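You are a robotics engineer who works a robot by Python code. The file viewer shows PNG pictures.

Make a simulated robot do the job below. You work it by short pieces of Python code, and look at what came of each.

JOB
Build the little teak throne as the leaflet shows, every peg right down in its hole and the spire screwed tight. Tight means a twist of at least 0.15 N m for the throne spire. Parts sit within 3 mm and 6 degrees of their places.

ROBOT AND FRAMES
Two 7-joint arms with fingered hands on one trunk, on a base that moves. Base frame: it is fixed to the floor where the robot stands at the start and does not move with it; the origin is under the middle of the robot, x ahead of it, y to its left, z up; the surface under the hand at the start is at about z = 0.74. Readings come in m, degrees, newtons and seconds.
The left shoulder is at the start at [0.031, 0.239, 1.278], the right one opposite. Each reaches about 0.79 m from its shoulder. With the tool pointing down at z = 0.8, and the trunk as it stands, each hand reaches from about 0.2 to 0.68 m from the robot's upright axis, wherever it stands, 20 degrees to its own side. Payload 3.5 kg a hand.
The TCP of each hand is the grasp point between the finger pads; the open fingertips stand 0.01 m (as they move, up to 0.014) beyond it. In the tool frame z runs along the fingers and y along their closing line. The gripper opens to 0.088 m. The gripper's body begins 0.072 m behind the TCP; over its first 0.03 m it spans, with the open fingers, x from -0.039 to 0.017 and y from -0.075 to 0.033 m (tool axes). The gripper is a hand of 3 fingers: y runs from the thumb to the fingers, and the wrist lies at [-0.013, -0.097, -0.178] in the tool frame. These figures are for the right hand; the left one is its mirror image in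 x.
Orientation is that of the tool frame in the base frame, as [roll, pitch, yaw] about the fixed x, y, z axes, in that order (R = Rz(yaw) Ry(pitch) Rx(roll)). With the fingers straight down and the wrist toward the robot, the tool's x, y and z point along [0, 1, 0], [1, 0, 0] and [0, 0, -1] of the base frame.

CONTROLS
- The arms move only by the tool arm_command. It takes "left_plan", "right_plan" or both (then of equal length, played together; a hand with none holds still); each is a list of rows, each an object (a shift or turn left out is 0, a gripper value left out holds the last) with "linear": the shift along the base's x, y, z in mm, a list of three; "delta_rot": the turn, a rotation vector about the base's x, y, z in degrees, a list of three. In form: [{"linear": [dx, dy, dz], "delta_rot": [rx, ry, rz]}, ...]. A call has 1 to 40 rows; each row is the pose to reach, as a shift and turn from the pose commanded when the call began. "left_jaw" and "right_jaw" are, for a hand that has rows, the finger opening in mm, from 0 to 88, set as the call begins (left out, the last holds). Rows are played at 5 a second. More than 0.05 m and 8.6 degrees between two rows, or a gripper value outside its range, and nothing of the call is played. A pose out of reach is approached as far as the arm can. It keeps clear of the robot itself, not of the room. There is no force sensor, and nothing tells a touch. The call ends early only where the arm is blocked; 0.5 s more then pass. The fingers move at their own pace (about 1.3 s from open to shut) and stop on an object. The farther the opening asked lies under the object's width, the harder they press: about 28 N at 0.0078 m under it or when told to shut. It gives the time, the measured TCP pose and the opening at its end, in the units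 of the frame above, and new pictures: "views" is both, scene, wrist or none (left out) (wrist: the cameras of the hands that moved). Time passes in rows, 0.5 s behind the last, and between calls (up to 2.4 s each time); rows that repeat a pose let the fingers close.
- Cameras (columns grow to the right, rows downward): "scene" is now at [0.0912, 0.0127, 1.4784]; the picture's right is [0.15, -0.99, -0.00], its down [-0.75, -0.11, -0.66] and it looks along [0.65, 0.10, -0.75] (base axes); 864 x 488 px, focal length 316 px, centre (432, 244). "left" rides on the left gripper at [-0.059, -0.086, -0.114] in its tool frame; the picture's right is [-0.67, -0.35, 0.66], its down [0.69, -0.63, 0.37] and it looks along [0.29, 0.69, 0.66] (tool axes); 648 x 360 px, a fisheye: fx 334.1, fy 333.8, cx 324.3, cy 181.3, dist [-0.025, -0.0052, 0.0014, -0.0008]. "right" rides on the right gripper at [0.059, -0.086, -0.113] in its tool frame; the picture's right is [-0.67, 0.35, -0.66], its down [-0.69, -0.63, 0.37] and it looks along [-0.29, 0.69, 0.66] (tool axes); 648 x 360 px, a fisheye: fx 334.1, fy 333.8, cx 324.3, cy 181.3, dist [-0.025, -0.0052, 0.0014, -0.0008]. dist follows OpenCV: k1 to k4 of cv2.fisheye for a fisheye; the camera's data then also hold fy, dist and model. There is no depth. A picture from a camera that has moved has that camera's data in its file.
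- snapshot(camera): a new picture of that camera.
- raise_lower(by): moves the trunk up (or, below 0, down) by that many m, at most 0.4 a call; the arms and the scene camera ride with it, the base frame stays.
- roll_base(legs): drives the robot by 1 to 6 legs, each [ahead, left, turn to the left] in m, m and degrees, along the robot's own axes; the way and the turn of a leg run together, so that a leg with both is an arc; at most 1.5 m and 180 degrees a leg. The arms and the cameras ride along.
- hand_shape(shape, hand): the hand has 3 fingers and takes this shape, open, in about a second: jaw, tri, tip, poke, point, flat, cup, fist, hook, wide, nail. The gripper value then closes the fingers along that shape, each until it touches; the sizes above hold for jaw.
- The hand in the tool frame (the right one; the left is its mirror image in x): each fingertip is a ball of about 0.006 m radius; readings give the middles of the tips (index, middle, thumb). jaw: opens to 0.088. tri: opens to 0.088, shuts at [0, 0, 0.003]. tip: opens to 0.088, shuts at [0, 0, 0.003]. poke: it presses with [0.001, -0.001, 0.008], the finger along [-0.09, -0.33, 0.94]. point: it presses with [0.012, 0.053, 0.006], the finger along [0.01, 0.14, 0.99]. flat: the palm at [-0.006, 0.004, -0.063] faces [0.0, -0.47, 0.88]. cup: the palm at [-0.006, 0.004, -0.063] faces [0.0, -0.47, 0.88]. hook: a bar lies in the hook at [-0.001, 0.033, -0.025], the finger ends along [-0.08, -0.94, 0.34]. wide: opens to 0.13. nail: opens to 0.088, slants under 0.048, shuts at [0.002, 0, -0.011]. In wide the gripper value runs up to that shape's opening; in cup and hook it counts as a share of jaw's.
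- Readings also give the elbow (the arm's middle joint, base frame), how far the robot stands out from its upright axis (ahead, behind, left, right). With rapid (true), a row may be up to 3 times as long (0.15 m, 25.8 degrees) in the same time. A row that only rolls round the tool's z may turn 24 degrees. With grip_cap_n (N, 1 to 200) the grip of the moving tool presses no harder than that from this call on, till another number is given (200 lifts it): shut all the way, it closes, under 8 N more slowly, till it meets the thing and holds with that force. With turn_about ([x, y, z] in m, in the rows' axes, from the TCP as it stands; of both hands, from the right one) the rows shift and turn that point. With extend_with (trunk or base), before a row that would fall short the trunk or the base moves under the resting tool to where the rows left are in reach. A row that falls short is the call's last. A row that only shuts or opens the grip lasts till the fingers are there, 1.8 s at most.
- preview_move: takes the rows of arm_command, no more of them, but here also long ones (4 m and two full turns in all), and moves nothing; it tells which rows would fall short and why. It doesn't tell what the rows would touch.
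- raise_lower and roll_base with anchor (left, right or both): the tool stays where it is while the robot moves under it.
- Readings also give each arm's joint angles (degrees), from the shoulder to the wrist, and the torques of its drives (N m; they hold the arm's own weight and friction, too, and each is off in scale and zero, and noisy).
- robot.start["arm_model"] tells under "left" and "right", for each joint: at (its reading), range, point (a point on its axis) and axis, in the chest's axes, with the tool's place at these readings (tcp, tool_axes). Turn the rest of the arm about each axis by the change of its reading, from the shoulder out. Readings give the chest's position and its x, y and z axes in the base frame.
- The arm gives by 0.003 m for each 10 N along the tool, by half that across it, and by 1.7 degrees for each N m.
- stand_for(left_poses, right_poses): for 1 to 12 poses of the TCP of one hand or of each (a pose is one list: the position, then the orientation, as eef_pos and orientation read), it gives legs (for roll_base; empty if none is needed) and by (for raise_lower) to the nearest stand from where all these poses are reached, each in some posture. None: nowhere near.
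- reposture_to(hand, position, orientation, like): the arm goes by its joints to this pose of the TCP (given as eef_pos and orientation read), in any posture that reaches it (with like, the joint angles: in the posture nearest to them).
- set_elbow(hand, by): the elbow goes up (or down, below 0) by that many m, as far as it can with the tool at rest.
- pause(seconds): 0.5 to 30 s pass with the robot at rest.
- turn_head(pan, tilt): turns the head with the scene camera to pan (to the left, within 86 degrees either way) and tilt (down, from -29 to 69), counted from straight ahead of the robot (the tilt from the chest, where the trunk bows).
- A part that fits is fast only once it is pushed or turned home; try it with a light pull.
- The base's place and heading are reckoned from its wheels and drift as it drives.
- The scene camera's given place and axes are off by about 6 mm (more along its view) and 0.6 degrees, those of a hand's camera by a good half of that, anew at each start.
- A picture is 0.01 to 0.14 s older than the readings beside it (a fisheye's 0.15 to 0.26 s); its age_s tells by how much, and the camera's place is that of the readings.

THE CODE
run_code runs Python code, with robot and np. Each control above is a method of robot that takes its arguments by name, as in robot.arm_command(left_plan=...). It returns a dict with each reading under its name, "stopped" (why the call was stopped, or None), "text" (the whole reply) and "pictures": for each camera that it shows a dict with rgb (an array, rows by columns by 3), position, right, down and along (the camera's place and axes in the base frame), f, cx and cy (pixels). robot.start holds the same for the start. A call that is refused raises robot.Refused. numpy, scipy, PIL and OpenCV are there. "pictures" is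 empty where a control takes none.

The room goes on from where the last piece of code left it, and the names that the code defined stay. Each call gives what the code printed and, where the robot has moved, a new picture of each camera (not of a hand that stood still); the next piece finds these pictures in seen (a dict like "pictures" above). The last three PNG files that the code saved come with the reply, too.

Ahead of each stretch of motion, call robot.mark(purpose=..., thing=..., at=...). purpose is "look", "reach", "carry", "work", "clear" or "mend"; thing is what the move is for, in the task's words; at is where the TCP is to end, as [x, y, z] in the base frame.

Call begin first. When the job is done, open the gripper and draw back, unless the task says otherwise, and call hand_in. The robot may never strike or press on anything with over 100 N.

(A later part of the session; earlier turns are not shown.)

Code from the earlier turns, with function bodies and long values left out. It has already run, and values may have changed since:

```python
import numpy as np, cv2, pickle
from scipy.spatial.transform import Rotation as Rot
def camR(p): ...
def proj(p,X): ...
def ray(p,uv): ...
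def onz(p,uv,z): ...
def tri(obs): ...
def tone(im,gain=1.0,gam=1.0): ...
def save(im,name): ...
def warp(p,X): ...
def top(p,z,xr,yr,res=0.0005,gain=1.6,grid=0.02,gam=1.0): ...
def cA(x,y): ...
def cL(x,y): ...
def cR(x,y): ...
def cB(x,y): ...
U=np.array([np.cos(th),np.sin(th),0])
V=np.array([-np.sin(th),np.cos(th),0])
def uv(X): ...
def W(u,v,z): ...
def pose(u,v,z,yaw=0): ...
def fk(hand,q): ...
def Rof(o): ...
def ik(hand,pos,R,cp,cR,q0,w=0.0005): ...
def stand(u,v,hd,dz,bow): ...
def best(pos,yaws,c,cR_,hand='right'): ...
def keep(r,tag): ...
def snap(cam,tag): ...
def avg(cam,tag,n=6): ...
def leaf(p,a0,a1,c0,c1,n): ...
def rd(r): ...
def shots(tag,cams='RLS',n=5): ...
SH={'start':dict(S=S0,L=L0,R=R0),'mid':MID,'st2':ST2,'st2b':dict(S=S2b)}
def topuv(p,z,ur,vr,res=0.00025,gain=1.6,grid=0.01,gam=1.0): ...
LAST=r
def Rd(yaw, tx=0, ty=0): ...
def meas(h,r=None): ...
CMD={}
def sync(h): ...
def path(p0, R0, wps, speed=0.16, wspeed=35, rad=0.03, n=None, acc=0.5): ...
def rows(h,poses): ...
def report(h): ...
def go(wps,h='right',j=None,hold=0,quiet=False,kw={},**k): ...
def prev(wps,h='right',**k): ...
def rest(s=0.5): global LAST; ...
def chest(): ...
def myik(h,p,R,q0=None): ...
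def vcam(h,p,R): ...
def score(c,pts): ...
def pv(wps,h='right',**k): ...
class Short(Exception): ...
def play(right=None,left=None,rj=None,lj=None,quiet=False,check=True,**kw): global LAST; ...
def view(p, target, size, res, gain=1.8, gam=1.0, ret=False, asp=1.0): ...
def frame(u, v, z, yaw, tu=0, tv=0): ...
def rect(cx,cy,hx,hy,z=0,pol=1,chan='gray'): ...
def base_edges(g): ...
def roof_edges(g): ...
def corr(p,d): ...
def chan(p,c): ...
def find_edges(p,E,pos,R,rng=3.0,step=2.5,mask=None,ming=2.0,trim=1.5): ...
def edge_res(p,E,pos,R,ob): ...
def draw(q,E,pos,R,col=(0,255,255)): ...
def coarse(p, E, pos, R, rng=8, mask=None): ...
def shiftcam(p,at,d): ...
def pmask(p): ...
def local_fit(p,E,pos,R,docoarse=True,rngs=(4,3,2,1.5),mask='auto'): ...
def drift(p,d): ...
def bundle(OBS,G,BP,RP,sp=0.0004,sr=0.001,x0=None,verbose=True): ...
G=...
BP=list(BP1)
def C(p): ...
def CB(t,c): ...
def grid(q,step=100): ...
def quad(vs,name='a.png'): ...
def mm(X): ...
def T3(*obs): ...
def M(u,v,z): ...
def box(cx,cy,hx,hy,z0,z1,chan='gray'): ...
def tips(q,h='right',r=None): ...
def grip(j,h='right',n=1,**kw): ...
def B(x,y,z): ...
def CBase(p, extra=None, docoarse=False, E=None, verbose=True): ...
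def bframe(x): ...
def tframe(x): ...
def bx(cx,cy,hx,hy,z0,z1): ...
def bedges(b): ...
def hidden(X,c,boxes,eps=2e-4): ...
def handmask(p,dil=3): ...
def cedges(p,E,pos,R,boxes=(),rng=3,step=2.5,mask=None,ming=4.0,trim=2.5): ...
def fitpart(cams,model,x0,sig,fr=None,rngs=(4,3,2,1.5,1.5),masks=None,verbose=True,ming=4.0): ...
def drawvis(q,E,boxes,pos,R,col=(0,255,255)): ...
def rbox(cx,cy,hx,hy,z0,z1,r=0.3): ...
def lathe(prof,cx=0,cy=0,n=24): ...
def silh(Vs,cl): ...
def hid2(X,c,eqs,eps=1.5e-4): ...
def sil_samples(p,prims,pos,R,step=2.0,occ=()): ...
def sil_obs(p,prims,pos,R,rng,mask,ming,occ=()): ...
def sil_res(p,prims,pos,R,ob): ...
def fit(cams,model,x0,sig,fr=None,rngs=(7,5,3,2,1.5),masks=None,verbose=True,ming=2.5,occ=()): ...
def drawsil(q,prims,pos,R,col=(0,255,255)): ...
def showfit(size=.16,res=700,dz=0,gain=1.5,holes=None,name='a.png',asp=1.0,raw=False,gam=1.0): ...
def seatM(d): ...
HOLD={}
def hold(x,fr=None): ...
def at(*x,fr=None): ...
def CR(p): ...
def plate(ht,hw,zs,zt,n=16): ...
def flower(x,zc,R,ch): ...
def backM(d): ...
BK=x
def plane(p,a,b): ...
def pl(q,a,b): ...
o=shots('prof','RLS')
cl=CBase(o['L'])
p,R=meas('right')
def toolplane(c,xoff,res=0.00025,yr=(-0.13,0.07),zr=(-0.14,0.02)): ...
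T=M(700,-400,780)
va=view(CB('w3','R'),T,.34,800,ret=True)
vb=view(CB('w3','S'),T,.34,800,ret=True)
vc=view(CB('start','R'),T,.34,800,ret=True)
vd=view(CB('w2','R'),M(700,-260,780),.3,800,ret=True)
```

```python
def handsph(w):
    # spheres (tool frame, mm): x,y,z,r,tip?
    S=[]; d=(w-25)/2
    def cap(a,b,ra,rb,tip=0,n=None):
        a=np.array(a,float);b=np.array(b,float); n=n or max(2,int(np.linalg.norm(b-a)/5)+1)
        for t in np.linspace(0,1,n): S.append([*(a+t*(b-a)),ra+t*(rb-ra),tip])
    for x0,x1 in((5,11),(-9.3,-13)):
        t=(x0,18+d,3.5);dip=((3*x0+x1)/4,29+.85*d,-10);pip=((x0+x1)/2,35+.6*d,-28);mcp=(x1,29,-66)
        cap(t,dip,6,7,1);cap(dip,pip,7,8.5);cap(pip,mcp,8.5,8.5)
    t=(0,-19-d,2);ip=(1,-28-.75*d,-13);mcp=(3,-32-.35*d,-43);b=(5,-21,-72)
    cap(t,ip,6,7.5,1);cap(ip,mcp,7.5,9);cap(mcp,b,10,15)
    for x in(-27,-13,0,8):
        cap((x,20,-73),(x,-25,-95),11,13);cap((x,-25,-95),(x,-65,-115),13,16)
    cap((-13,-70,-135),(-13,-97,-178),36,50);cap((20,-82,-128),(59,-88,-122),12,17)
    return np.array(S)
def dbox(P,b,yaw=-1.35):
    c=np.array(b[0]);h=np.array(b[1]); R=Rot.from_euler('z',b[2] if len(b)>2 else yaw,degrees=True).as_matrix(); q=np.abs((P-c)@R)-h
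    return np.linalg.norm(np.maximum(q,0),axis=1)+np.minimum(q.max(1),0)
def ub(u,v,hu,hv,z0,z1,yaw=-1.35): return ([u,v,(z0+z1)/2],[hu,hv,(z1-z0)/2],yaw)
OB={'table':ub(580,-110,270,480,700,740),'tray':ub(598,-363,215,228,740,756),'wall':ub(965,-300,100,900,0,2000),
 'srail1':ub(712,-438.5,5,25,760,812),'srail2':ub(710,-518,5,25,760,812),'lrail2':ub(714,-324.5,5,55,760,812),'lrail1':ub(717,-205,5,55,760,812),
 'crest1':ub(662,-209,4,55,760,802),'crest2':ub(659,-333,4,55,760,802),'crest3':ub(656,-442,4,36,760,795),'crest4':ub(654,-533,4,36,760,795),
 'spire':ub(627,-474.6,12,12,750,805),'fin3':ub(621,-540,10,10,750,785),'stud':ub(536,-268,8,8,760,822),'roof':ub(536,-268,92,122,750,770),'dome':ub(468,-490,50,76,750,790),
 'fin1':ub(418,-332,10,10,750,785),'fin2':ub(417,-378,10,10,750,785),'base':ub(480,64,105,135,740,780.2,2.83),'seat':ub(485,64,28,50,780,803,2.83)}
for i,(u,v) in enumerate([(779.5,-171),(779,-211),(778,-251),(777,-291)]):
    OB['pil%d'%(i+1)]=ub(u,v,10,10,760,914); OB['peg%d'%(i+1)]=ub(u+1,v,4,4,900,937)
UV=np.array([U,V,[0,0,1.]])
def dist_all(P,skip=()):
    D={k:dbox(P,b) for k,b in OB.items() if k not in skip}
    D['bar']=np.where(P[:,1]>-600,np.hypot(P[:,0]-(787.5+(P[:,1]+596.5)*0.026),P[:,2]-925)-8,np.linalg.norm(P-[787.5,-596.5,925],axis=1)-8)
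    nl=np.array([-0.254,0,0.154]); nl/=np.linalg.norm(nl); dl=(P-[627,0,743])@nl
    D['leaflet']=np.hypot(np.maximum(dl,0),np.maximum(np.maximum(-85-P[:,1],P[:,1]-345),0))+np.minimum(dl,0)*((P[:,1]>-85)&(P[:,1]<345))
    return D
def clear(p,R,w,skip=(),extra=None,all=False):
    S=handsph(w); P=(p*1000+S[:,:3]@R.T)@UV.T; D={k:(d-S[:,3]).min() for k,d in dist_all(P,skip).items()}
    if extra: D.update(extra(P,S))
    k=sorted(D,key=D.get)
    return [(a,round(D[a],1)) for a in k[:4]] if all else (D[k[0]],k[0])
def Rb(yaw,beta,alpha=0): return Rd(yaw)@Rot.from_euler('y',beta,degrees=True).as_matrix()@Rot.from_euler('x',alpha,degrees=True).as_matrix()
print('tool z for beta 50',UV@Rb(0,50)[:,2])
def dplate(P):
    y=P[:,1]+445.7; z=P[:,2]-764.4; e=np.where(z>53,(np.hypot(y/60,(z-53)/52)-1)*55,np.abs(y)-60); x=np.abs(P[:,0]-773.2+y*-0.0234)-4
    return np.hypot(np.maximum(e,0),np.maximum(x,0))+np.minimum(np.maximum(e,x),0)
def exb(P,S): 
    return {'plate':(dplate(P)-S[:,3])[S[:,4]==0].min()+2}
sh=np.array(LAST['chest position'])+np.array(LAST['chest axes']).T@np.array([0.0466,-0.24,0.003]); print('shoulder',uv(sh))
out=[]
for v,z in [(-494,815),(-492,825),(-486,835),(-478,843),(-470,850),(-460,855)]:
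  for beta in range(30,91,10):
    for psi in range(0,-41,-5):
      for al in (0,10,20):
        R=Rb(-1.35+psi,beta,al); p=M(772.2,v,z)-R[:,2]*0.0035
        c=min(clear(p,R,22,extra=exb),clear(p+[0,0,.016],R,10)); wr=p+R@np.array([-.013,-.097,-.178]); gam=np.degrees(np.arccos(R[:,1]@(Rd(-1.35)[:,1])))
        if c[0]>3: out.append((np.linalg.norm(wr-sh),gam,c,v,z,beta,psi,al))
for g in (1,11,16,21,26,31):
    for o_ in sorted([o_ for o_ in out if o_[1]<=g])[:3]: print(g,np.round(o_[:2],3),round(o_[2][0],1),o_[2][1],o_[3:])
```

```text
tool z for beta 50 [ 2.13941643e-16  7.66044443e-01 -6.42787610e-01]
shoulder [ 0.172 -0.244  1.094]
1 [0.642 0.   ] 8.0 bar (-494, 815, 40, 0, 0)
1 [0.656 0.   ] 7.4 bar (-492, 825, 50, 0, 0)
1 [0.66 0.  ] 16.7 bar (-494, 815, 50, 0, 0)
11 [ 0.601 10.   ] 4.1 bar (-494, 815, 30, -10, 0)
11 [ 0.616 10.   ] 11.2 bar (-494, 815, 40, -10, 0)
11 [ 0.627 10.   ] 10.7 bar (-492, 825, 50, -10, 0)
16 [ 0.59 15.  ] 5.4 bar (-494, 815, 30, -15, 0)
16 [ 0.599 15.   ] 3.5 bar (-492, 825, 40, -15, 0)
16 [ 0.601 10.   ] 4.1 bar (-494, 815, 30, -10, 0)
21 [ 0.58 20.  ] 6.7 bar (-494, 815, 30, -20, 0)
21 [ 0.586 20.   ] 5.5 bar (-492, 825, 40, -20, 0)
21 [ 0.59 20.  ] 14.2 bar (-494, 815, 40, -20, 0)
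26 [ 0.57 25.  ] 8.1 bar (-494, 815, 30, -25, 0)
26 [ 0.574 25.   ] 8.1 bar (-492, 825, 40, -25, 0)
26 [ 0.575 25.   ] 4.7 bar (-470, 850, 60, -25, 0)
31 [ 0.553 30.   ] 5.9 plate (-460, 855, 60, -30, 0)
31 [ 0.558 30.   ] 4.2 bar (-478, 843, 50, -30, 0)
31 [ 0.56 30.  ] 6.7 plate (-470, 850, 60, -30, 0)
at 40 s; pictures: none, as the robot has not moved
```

```python
Rg=Rb(-1.35-9,44); Pg=M(772.2,-488,820)-Rg[:,2]*0.0035
print(clear(Pg,Rg,24,extra=exb,all=True),clear(Pg+[0,0,.016],Rg,8,all=True))
Ppre=M(700,-530,862); Pside=M(771,-528,838)
def chk(wps,w,skip=(),extra=None,start=None,**k):
    ps=path(*(start or CMD['right']),wps,n=60,**k); c=[clear(p,R,w,skip,extra) for p,R in ps]; i=int(np.argmin([a[0] for a in c])); print('min clear',round(c[i][0],1),c[i][1],'at',mm(ps[i][0]))
w1=[(M(590,-130,858),Rb(0,5)),(M(640,-350,865),Rb(-5,20)),(Ppre,Rg)]
chk(w1,24,extra=exb); pv(w1)
chk([(Pside,Rg),(Pg,Rg)],24,extra=exb,start=(Ppre,Rg),rad=0.012)
pv(w1+[(Pside,Rg),(Pg,Rg)])
print(robot.preview_move(right_plan=rows('right',[(Ppre,Rg),(Pside,Rg)]))['text'][:400])
myik('right',Ppre,Rg)
# placing pose
Rp=Rb(2.83-9,44); Pp=B(75,-42,56); myik('right',Pp,Rp); myik('right',Pp+[0,0,.03],Rp)
```

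```text
[('plate', np.float64(16.9)), ('bar', np.float64(24.5)), ('srail2', np.float64(26.8)), ('srail1', np.float64(37.1))] [('bar', np.float64(9.6)), ('srail2', np.float64(42.0)), ('srail1', np.float64(49.9)), ('wall', np.float64(52.8))]
min clear 25.6 seat at [530.4  -0.9 832.2]
20 every row is in reach
min clear 10.6 bar at [ 764.3 -527.3  839.9]
23 right hand would fall short: row 19, 20, 21, 22, 23 (row 19: the arm is stretched; short by 0.012 m and 0.0 degrees; the last pose is in reach with the trunk moved by -0.1 m; with extend_with the robot looks for a place from which the rows are in reach)
right hand would fall short: row 2 (row 2: the arm is stretched; short by 0.063 m and 0.0 degrees; no clear posture reaches the last pose from here; it does with the base 0.071 m ahead and -0.071 to the left; with extend_with the robot looks for a place from which the rows are in reach)
right fingertips at the last pose, as now bent (base frame): [[0.932, -0.177, 0.84], [0.934, -0.187, 0.829], [0.
[ 33.  62.  63.  30.  87. -97.   9.] 0.0 0.0 elbow [ 0.373 -0.445  0.99 ] wrist [ 0.581 -0.643  0.981]
[ 21.  11.  -4. 120.  34. -86.  88.] 0.0 0.0 elbow [ 0.26  -0.255  0.806] wrist [ 0.446 -0.096  0.955]
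[ 24.  10.  -2. 123.  38. -94.  90.] 0.0 0.0 elbow [ 0.272 -0.241  0.809] wrist [ 0.446 -0.096  0.985]
at 40 s; pictures: scene
```

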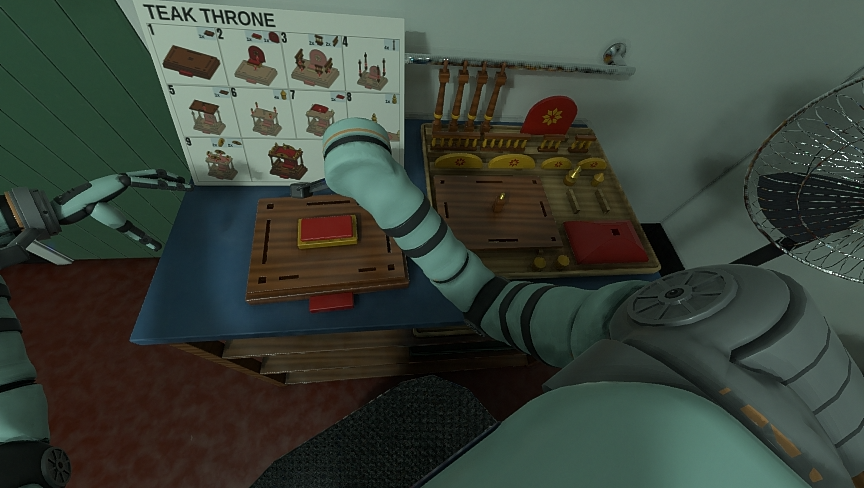

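```python
def exb2(P,S): return {'plate':(dplate(P)-S[:,3]).min()}
Ppre=(M(700,-510,855),Rb(-24,44)); Pside=(M(772,-518,835),Rb(-20,44))
w1=[(M(590,-130,858),Rb(0,5)),(M(640,-350,865),Rb(-12,22)),Ppre]
chk(w1,26,extra=exb2); ok=pv(w1)
chk([Pside,(Pg,Rg)],26,extra=exb2,start=Ppre,rad=0.008)
go(w1,j=26,speed=0.2); 
r=robot.raise_lower(by=-0.1,anchor='both'); LAST=r; print(r['stopped'],r['chest position'],r['chest axes'],r['trunk travel left (down, up)']); report('right'); report('left')
rest(); o=shots('back_pre','RLS')
```

```text
min clear 25.6 seat at [530.4  -0.9 832.2]
19 every row is in reach
min clear 7.1 plate at [ 771.8 -498.   826. ]
right at [ 701.7 -509.2  855. ] err uvz [1.7 0.8 0. ] rot [-0.4  0.5  0.1] w 0.0274 q [24, 46, 63, 63, 79, -92, 32] elb [ 0.338 -0.419  0.909]
None [0.0796, 0.0055, 0.9844] [[0.632, 0.6849, -0.3626], [-0.7346, 0.6785, 0.0014], [0.247, 0.2655, 0.9319]] [-0.08, 0.374]
right at [ 701.2 -510.2  856.6] err uvz [ 1.2 -0.2  1.6] rot [-0.3  0.2  0.1] w 0.0274 q [22, 58, 69, 75, 96, -106, 52] elb [ 0.359 -0.448  0.826]
left at [485.2 284.  845.4] err uvz [ 0.2 -2.   0.4] rot [ 0.2  0.1 -0.1] w 0.0879 q [58, 27, 7, 95, 117, -110, 26] elb [0.18  0.381 0.776]
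at 47 s; pictures: scene, right
```

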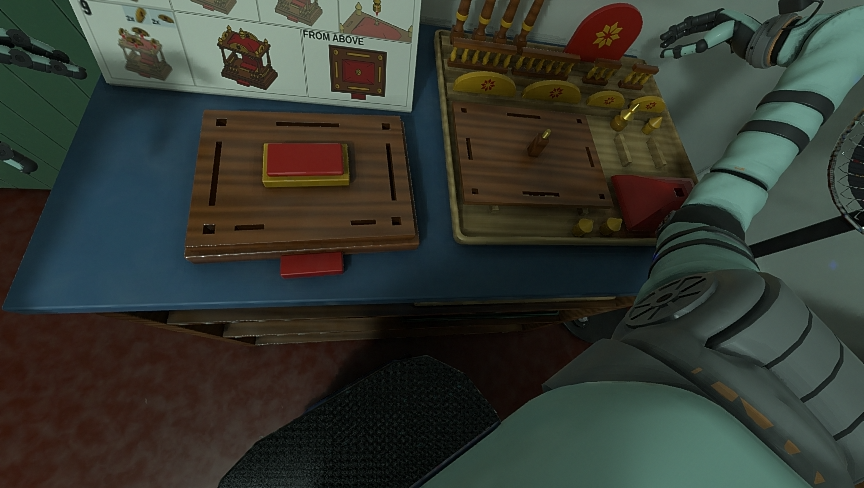

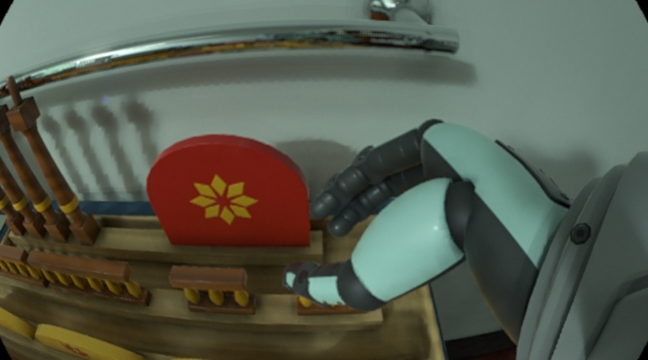

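```python
cr=C(o['R'])
x=fit([cr,C(o['S'])],backM,BK,[3,3,3,2,.3,1.5]+[0.5,0,0,0,0,0],fr=tframe,masks=[None]*2); showfit(size=.2,res=700,dz=50)
# bar in this picture
for px in [(200,50),(350,36),(455,41)]:
    d=ray(cr,px); t=(0.925-cr['position'][2])/d[2]; print('bar at z=925',mm(cr['position']+t*d), 'cam',mm(cr['position']))
pv([Pside,(Pg,Rg)],rad=0.008); myik('right',*Pside); myik('right',Pg,Rg)
```

```text
fit [774.14, -447.55, 762.41, -1.34, -0.11, 0.06, 4.92, 59.76, 53.33, 104.63, 54.23, 27.24] 
 sd [0.17, 0.12, 0.13, 0.11, 0.12, 0.11, 0.08, 0.0, 0.0, 0.0, 0.0, 0.0] [(460, 0.21), (183, 0.29)]
bar at z=925 [ 775.  -451.6  925. ] cam [ 607.4 -506.2  982.2]
bar at z=925 [ 786.6 -532.8  925. ] cam [ 607.4 -506.2  982.2]
bar at z=925 [ 790.8 -598.6  925. ] cam [ 607.4 -506.2  982.2]
6 every row is in reach
[ 40.  68.  59.  42.  88. -95.  30.] 0.0 0.0 elbow [ 0.42  -0.432  0.885] wrist [ 0.636 -0.609  0.954]
[  45.   68.   58.   35.   91. -101.   22.] 0.0 0.0 elbow [ 0.434 -0.422  0.896] wrist [ 0.653 -0.603  0.942]
at 47 s; pictures: scene, a.png
```

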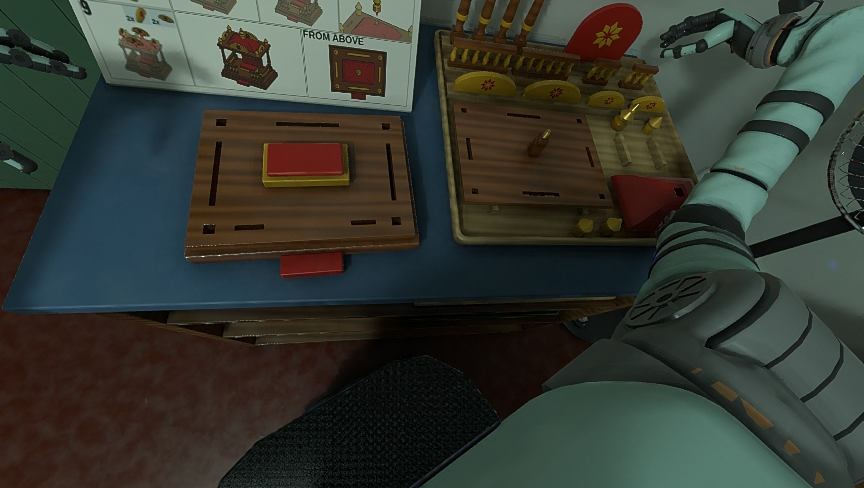

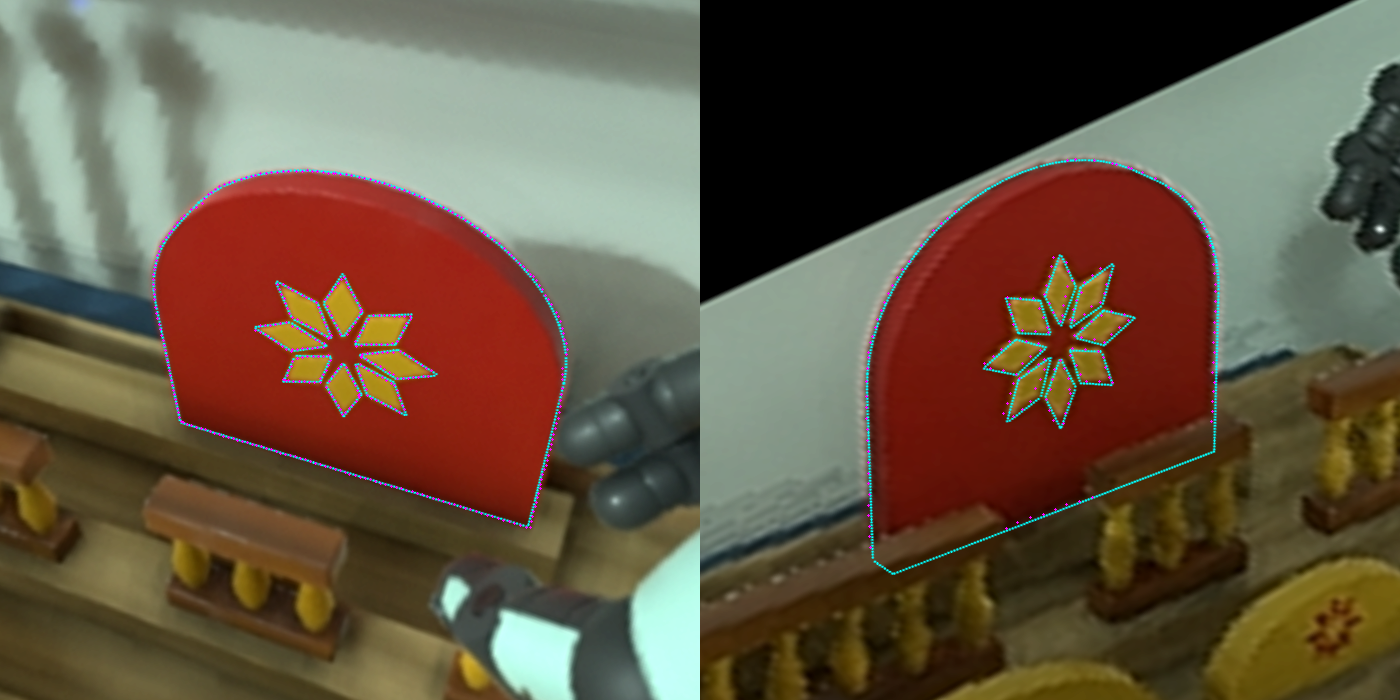

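```python
BK=x.copy()
Pg=M(772,-489.5,817.5)-Rg[:,2]*0.0035; Pside=(M(771.5,-520,832),Rb(-20,44))
robot.mark(purpose="reach",thing="backrest",at=Pg.tolist())
go([Pside,(Pg,Rg)],rad=0.008,speed=0.07); rest(); o=shots('back_g','R')
cr=C(o['R']); x=fit([cr],backM,BK,[3,3,0.3,2,.3,1.5]+[0,0,0,0,0,0],fr=tframe)
p,R=meas('right'); pp,RR=tframe(x)
print([np.round(RR.T@(p+R@np.array(t)-pp)*1000,1) for t in LAST['right_fingertips']])
```

```text
right at [ 773.  -492.2  820. ] err uvz [ 1.4 -0.3 -0. ] rot [-0.2  0.3  0.1] w 0.0274 q [44, 69, 57, 35, 92, -101, 23] elb [ 0.428 -0.426  0.897]
fit [773.68, -446.55, 763.31, -1.32, -0.03, -0.01, 4.92, 59.76, 53.33, 104.63, 54.23, 27.24] 
 sd [0.07, 0.14, 0.14, 0.07, 0.12, 0.07, 0.0, 0.0, 0.0, 0.0, 0.0, 0.0] [(546, 0.19)]
[array([ 20.3, -42.2,  58.1]), array([ 19.1, -53.2,  47.8]), array([-19.3, -41. ,  55.3])]
at 51 s; pictures: scene, right
```

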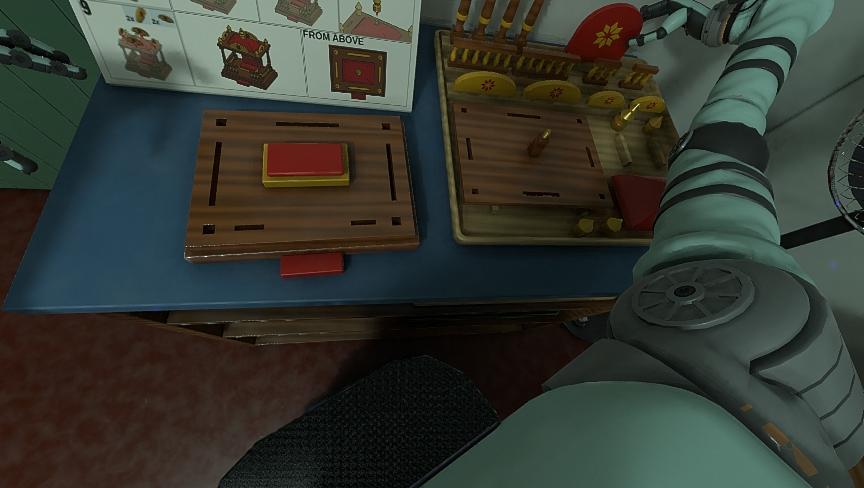

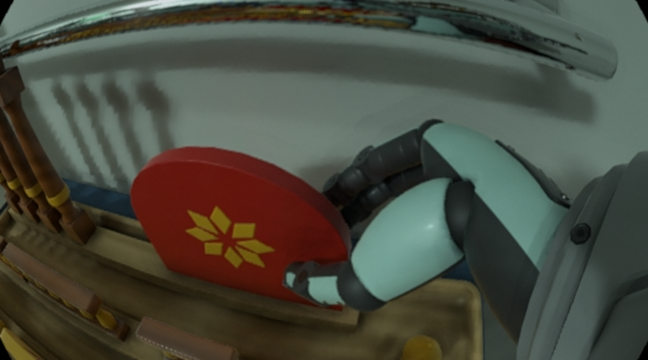

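```python
print('yellow thing',mm(onz(cr,(422,350),0.772)))
grip(0); 
robot.mark(purpose="carry",thing="backrest",at=B(75,-42,56).tolist())
go([(Pg+[0,0,.016],Rg)],speed=0.04); rest(); o=shots('back_up','RS')
cr=C(o['R']); x=fit([cr],backM,BK+np.r_[0,0,16,np.zeros(9)],[3,3,3,5,3,3]+[0,0,0,0,0,0],fr=tframe)
showfit(size=.2,res=800,dz=40,raw=False)
```

```text
yellow thing [ 744.2 -555.   772. ]
right at [ 772.7 -491.5  819.9] err uvz [ 1.1  0.4 -0.1] rot [-0.2  0.4  0.1] w 0.0062 q [44, 69, 57, 35, 92, -101, 23] elb [ 0.431 -0.426  0.895]
right at [ 771.8 -493.1  836.8] err uvz [ 0.3 -1.2  0.8] rot [-0.1  0.2 -0. ] w 0.0028 q [45, 70, 56, 36, 93, -102, 25] elb [ 0.435 -0.425  0.906]
fit [771.72, -452.79, 777.08, -5.94, -2.07, 2.83, 4.92, 59.76, 53.33, 104.63, 54.23, 27.24] 
 sd [0.08, 0.15, 0.15, 0.07, 0.12, 0.07, 0.0, 0.0, 0.0, 0.0, 0.0, 0.0] [(534, 0.21)]
at 54 s; pictures: scene, right, a.png
```

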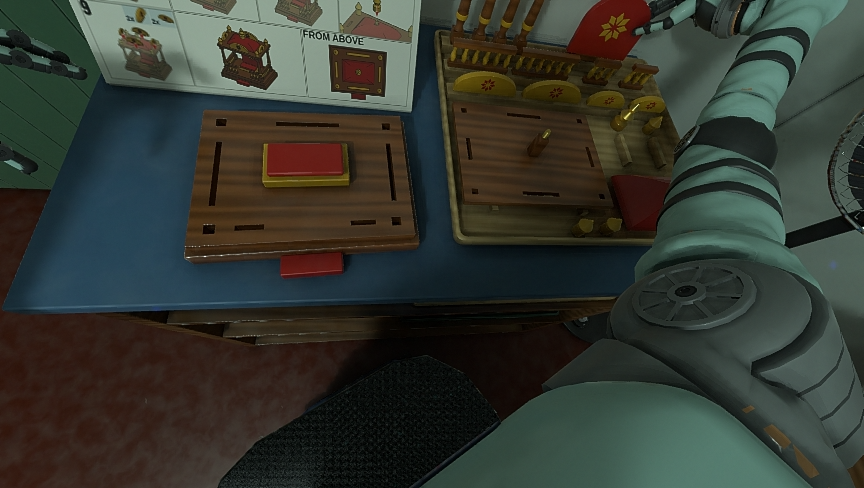

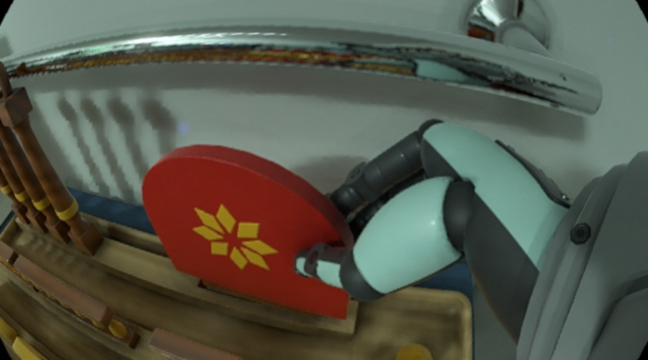

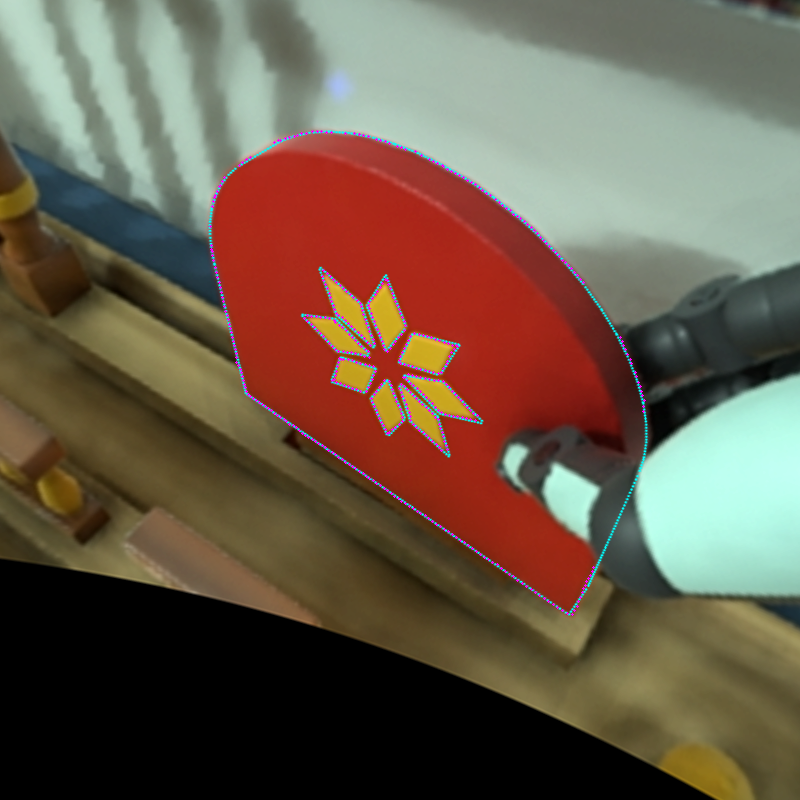

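```python
p0=CMD['right'][0]
w=[(p0+M(-6,0,6),Rg),(p0+M(-28,0,28),Rg),(p0+M(-38,0,62),Rg),(p0+M(-75,0,68),Rg)]
chk(w,8,rad=0.008)
go(w,speed=0.07,rad=0.008)
r=robot.raise_lower(by=0.1,anchor='both'); LAST=r; print(r['stopped'],r['chest position'],r['trunk travel left (down, up)']); report('right'); report('left')
rest(); o=shots('back_up2','RLS')
cr=C(o['R']); x=fit([cr],backM,x+np.r_[-75,0,68,np.zeros(9)],[3,3,3,5,3,3]+[0,0,0,0,0,0],fr=tframe); hold(x,tframe)
pos,_=tframe(x)
quad([view(C(o['L']),pos+[0,0,.03],.2,700),view(C(o['S']),pos+[0,0,.03],.2,700)])
```

```text
min clear 4.5 bar at [ 752.7 -491.9  854.9]
right at [ 696.4 -492.   905.3] err uvz [-0.2 -0.1  1.3] rot [-0.3  0.1 -0.1] w 0.0028 q [28, 67, 68, 65, 109, -120, 52] elb [ 0.386 -0.452  0.871]
None [0.0484, -0.0302, 1.0973] [-0.18, 0.274]
right at [ 697.7 -491.2  901.7] err uvz [ 1.1  0.7 -2.3] rot [-0.3  0.2 -0.1] w 0.0027 q [30, 53, 64, 57, 90, -108, 31] elb [ 0.364 -0.428  0.943]
left at [485.4 285.1 844.4] err uvz [ 0.4 -0.9 -0.6] rot [ 0.1  0.3 -0.3] w 0.0879 q [49, 15, 10, 71, 106, -106, 0] elb [0.149 0.323 0.881]
fit [697.39, -458.95, 839.74, -8.35, -8.17, 3.17, 4.92, 59.76, 53.33, 104.63, 54.23, 27.24] 
 sd [0.1, 0.15, 0.17, 0.07, 0.13, 0.08, 0.0, 0.0, 0.0, 0.0, 0.0, 0.0] [(481, 0.2)]
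part in tool [-21.2  -5.1  68.8] [  3.8 -52.2  -1. ]
at 59 s; pictures: scene, right, a.png
```

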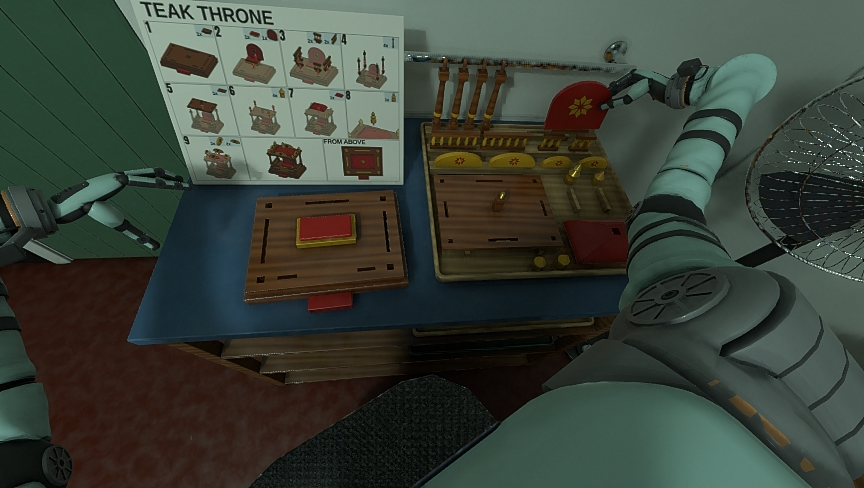

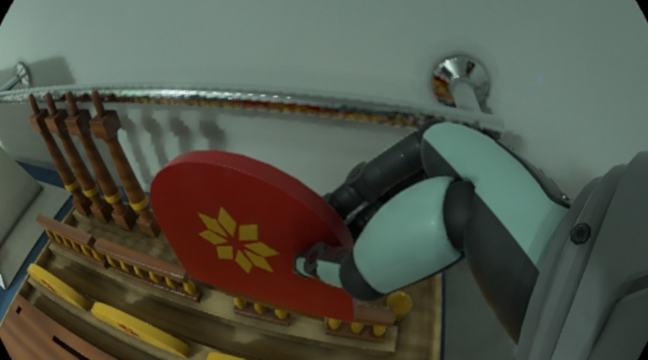

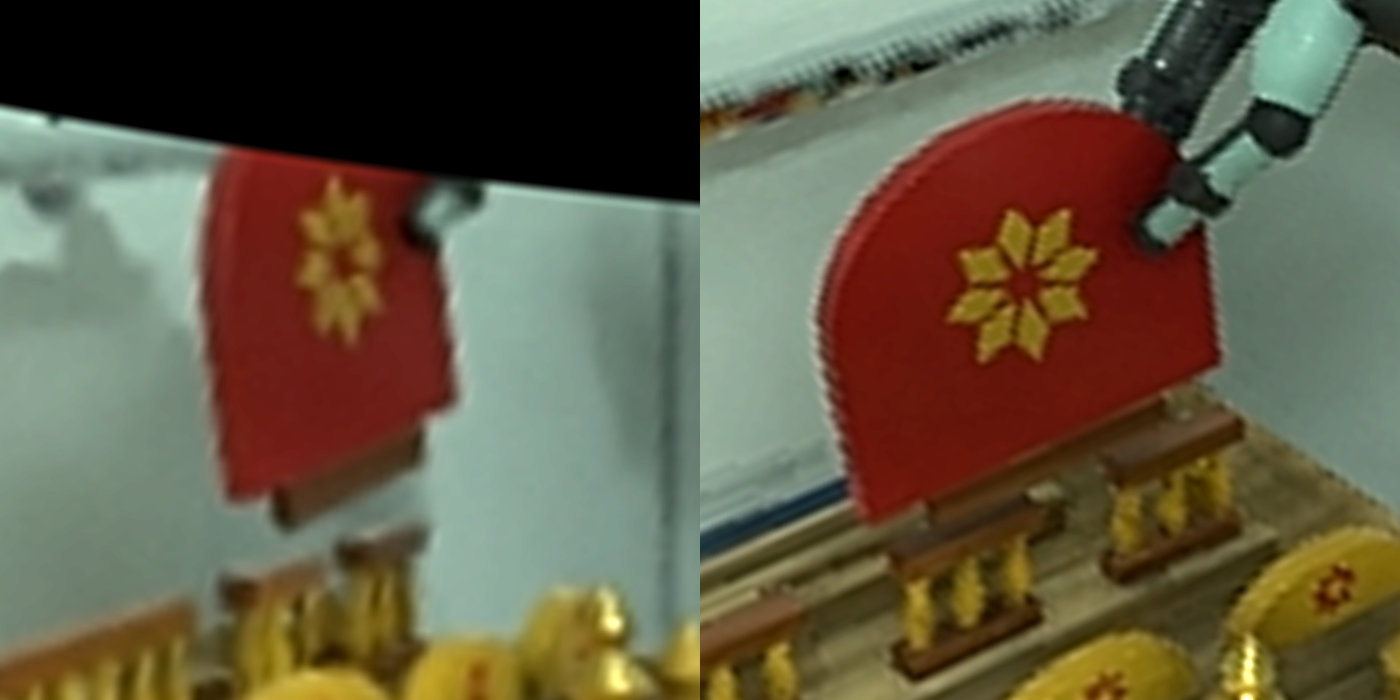

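```python
t_prev=LAST['time']; H0=dict(HOLD)
def creep(H,deg):
    Q=Rot.from_euler('y',-deg,degrees=True).as_matrix(); c=np.array([0.001,0,0.0035])
    HOLD['p']=c+Q@(H['p']-c); HOLD['R']=Q@H['R']
creep(H0,4)
hv=at(75,0,24); print(mm(hv[0]))
w=[(M(650,-380,905),Rb(-8,50)),(M(590,-120,895),hv[1]),at(75,0,42),hv]
chk(w,8,rad=0.025)
go(w,speed=0.22,rad=0.025); rest(); o=shots('back_h','RL',4); print(LAST['time'],t_prev)
cr,cl=CBase(o['R']),CBase(o['L'])
def backM2(d): return backM(d)+[(rbox(0,0,3,40,-12,0.01),None)]
x=fit([cr,cl],backM2,np.r_[75,0,24,0,0,0,BK[6:]],[3,3,3,3,4,3]+[0]*6,rngs=(12,8,5,3,2,1.5)); hold(x)
showfit(size=.2,res=700,dz=35,holes=(base_edges(G),*frame(*BP)))
```

```text
[557.5  26.  863.1]
min clear 50.3 bar at [ 696.2 -490.9  904. ]
right at [559.2  25.5 862.1] err uvz [ 1.7 -0.5 -1. ] rot [-0.4  0.2  0.2] w 0.0027 q [18, 12, 1, 121, 46, -72, 76] elb [ 0.252 -0.269  0.802]
63.3 58.8
right n 76 med 0.4 d [-1.2 -0.4 -0.1  0.6 -2.2  0.1]
left n 228 med 0.15 d [-0.4  0.4 -0.3 -2.4 -1.3 -1.1]
fit [76.43, -0.81, 22.75, 1.07, -1.45, -1.41, 4.92, 59.76, 53.33, 104.63, 54.23, 27.24] 
 sd [0.06, 0.13, 0.07, 0.06, 0.12, 0.05, 0.0, 0.0, 0.0, 0.0, 0.0, 0.0] [(521, 0.22), (231, 0.23)]
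part in tool [-27.3  -3.7  67.2] [  3.  -57.6  -2.5]
at 63 s; pictures: scene, right, a.png
```

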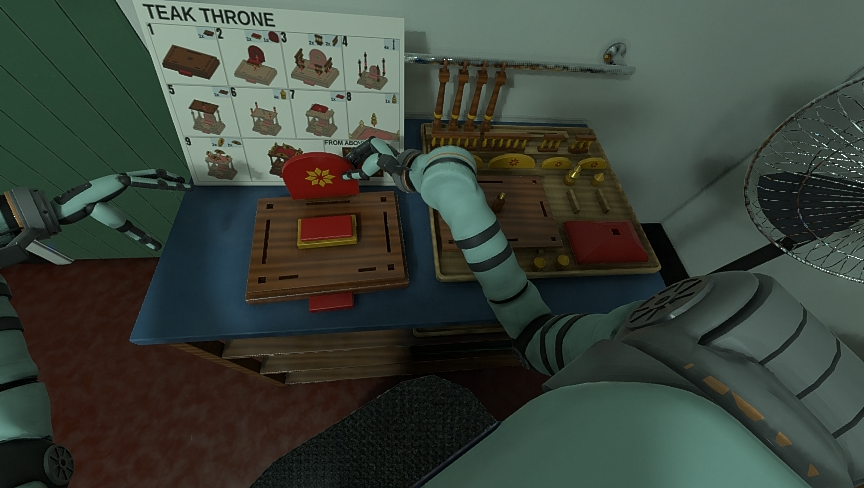

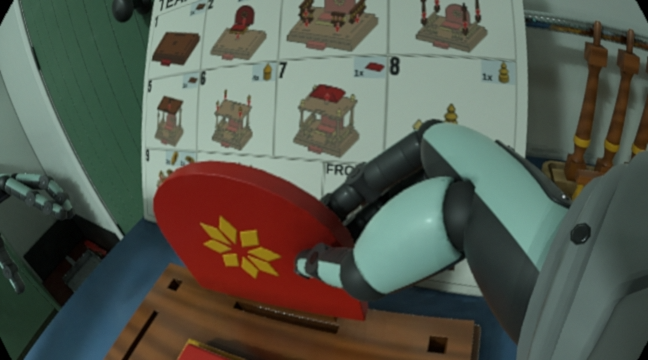

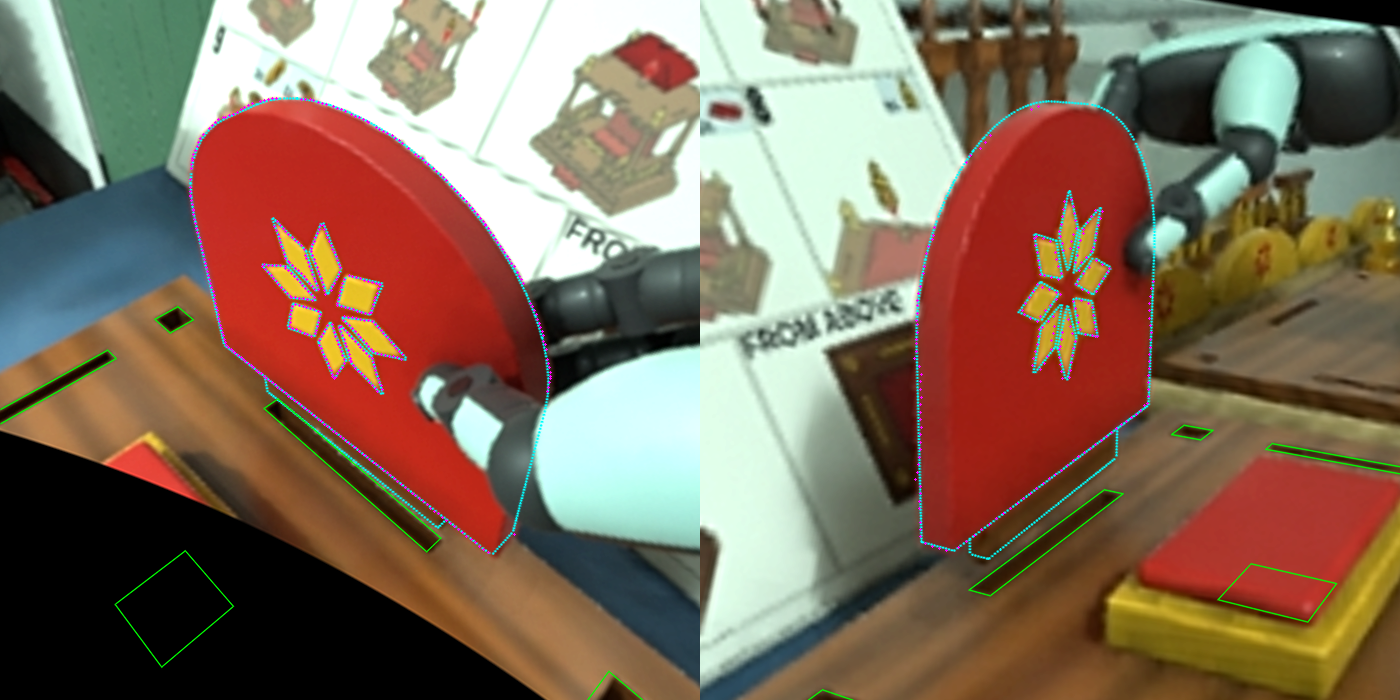

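```python
H0=dict(HOLD); creep(H0,1.4)
play(right=[at(75,0,17),at(75,0,13.2),at(75,0,9.5),at(75,0,5)]); o=shots('back_i','RL',4); print(LAST['time'],LAST['right_joint torques'])
cr,cl=CBase(o['R']),CBase(o['L'])
x=fit([cr,cl],backM2,np.r_[75,0,6,0,0,0,BK[6:]],[3,3,5,3,4,3]+[0]*6,rngs=(12,8,5,3,2,1.5))
showfit(size=.2,res=700,dz=35,holes=(base_edges(G),*frame(*BP)))
```

```text
right at [558.3  25.1 844.9] err uvz [ 1.4 -0.2  0.7] rot [-0.3  0.3  0.3] w 0.0027 q [16, 13, 0, 118, 46, -66, 75] elb [ 0.241 -0.279  0.801]
64.5 [5.94, 1.82, 1.3, 4.55, 0.22, 0.37, 0.12]
right n 82 med 0.4 d [-0.3 -2.4 -0.5 -0.2 -3.8 -0.8]
left n 216 med 0.19 d [-0.5  0.  -1.4 -2.4 -3.6  0.1]
fit [75.45, 4.72, 11.84, 0.32, 5.22, -0.52, 4.92, 59.76, 53.33, 104.63, 54.23, 27.24] 
 sd [0.06, 0.12, 0.06, 0.06, 0.11, 0.05, 0.0, 0.0, 0.0, 0.0, 0.0, 0.0] [(528, 0.22), (239, 0.27)]
at 65 s; pictures: scene, right, a.png
```

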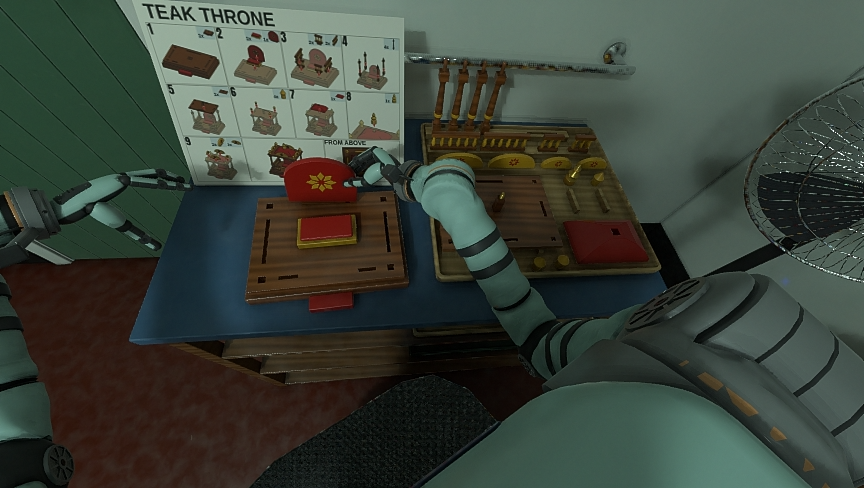

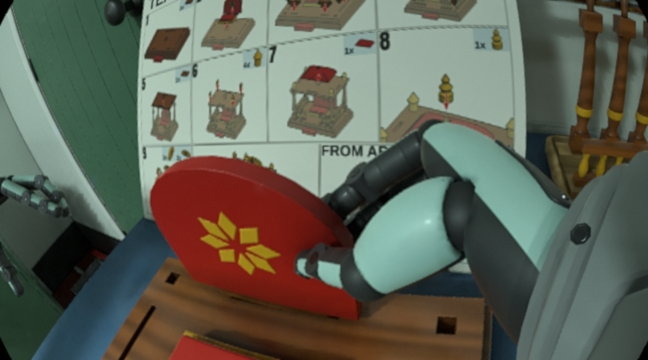

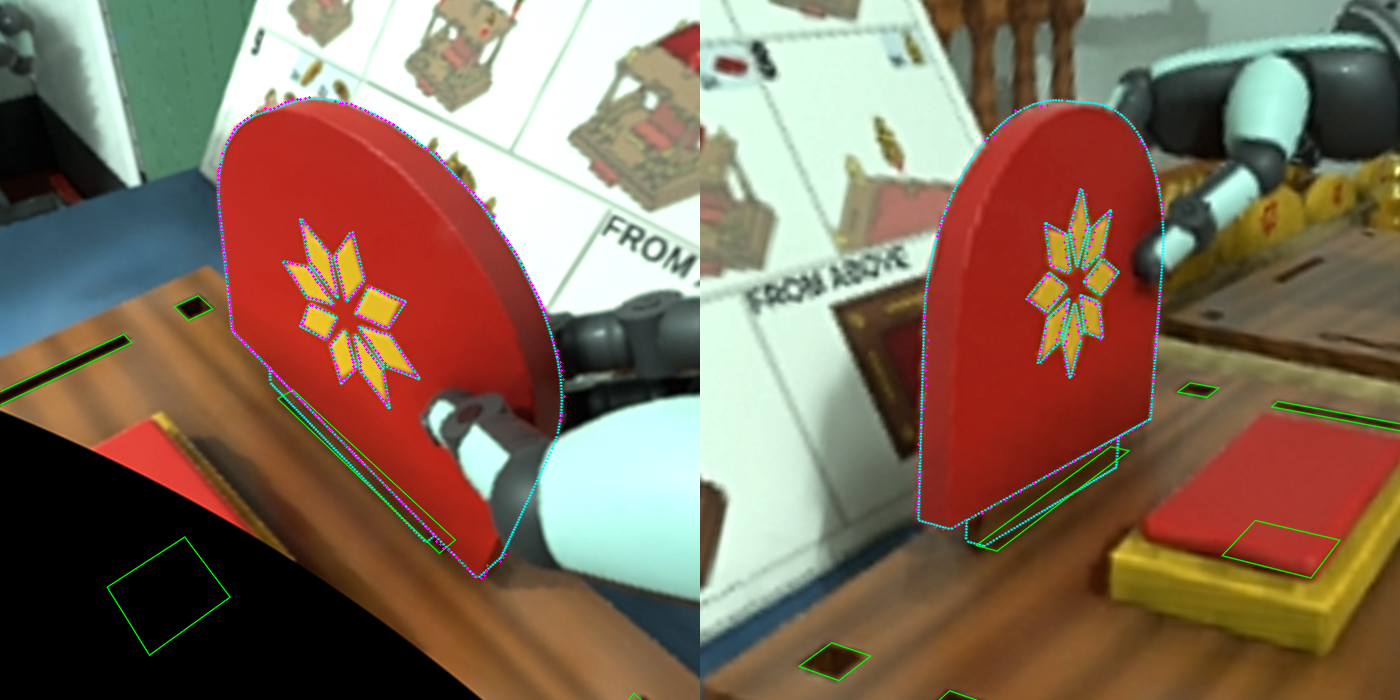

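```python
robot.mark(purpose="mend",thing="backrest",at=B(75,-42,58).tolist())
hold(x)
play(right=[at(75,2,12,0,5,0),at(75,-1,12,0,5,0),at(75,-2.2,11.6,0,4.5,0),at(75,-1.6,10,0,2,0),at(75,-1,8,0,0,0),at(75,-0.6,6,0,0,0)]); rest(); o=shots('back_i2','RL',4); print(LAST['time'],LAST['right_joint torques'])
cr,cl=CBase(o['R']),CBase(o['L'])
x=fit([cr,cl],backM2,np.r_[75,0,7,0,0,0,BK[6:]],[3,3,5,3,4,3]+[0]*6,rngs=(12,8,5,3,2,1.5))
showfit(size=.2,res=700,dz=35,holes=(base_edges(G),*frame(*BP)))
```

```text
part in tool [-20.5  -3.4  67.1] [  2.9 -53.7  -2.9]
right at [557.1  22.6 844.3] err uvz [ 0.5 -2.4  1.9] rot [-0.2 -0.  -0.2] w 0.0027 q [18, 13, -1, 120, 43, -73, 78] elb [ 0.252 -0.278  0.804]
66.5 [6.08, 1.54, 0.27, 4.14, 0.24, 0.27, -0.02]
right n 94 med 0.4 d [ 0.3 -2.4 -0.5 -0.1 -1.5 -1.6]
left n 218 med 0.16 d [-0.4  0.1 -1.2 -2.7 -4.  -0.1]
fit [75.97, 3.5, 12.09, 0.77, 6.55, -0.5, 4.92, 59.76, 53.33, 104.63, 54.23, 27.24] 
 sd [0.06, 0.12, 0.08, 0.06, 0.11, 0.06, 0.0, 0.0, 0.0, 0.0, 0.0, 0.0] [(552, 0.22), (215, 0.52)]
at 67 s; pictures: scene, right, a.png
```

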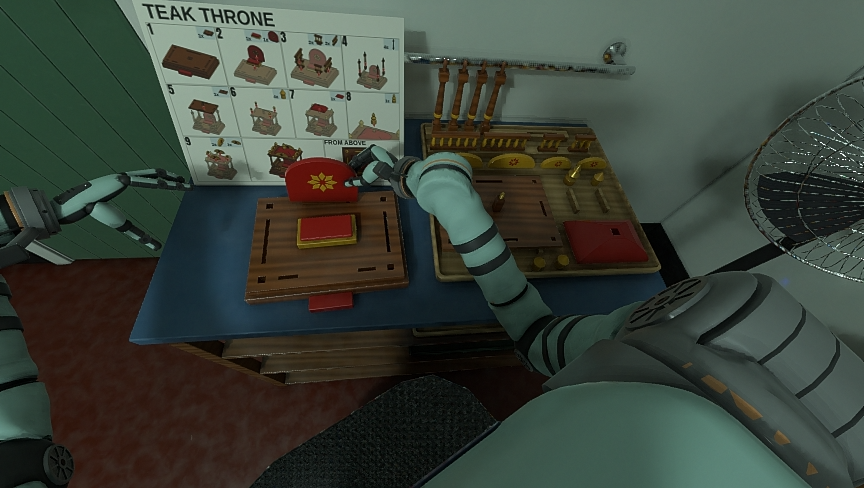

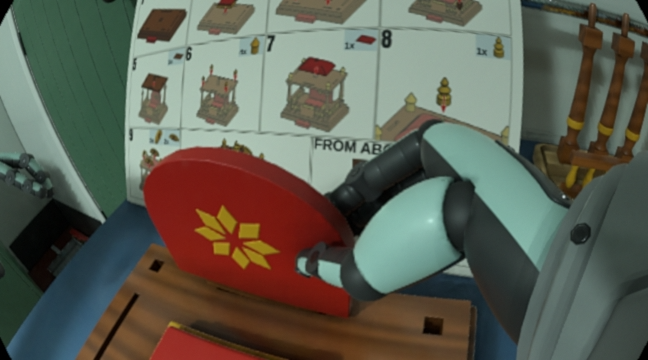

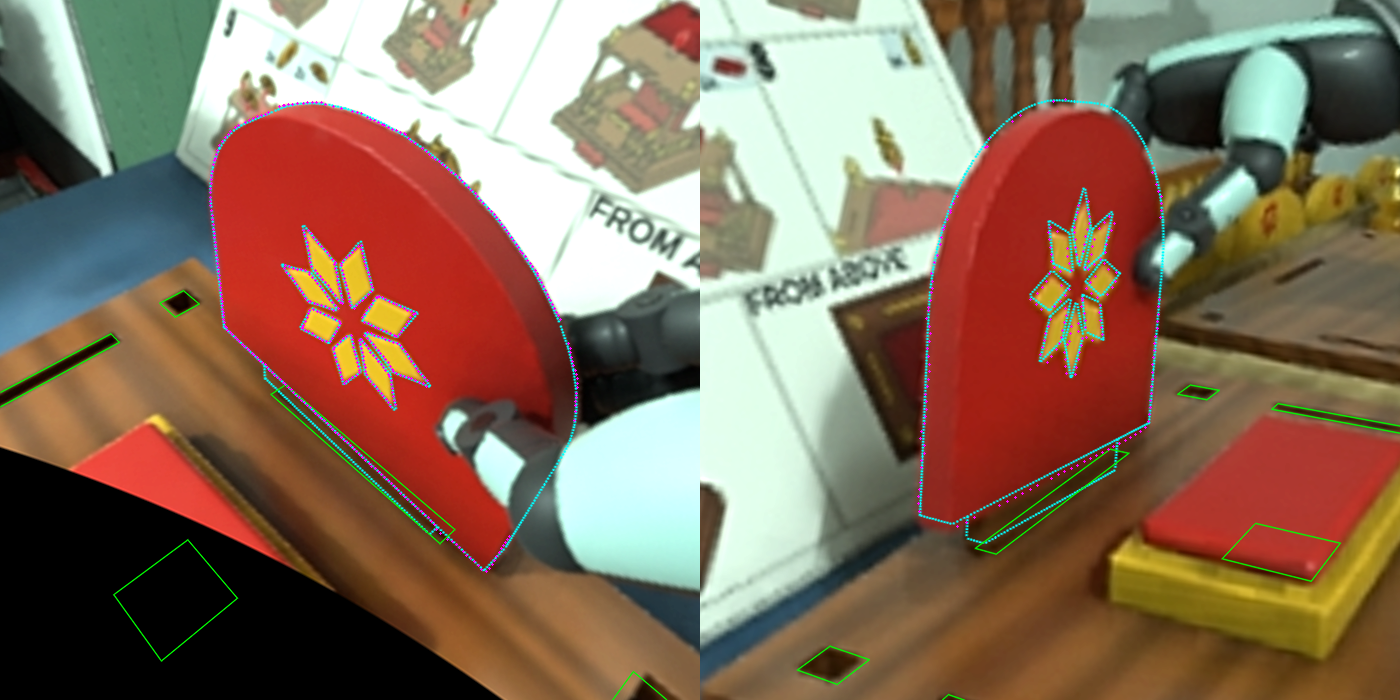

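```python
ims=[]
for t in ('back_h','back_i2'):
    c1=CBase(SH[t]['R']);c2=CBase(SH[t]['L'])
    ims+=[view(c1,B(75,0,5),.13,800,gain=2.6,gam=0.8),view(c2,B(75,0,5),.1,800,gain=2.6,gam=0.8)]
quad(ims)
Sa=avg('scene','x',8); cs=CBase(Sa); save(view(cs,B(75,0,20),.18,1000,gain=2.6,gam=0.8,asp=0.7),'b.png')
```

```text
right n 76 med 0.4 d [-1.2 -0.4 -0.1  0.6 -2.2  0.1]
left n 228 med 0.15 d [-0.4  0.4 -0.3 -2.4 -1.3 -1.1]
right n 94 med 0.4 d [ 0.3 -2.4 -0.5 -0.1 -1.5 -1.6]
left n 218 med 0.16 d [-0.4  0.1 -1.2 -2.7 -4.  -0.1]
scene n 146 med 0.23 d [ 0.3  0.5 -1.2  1.7  0.4  0.5]
at 67 s; pictures: a.png, b.png
```

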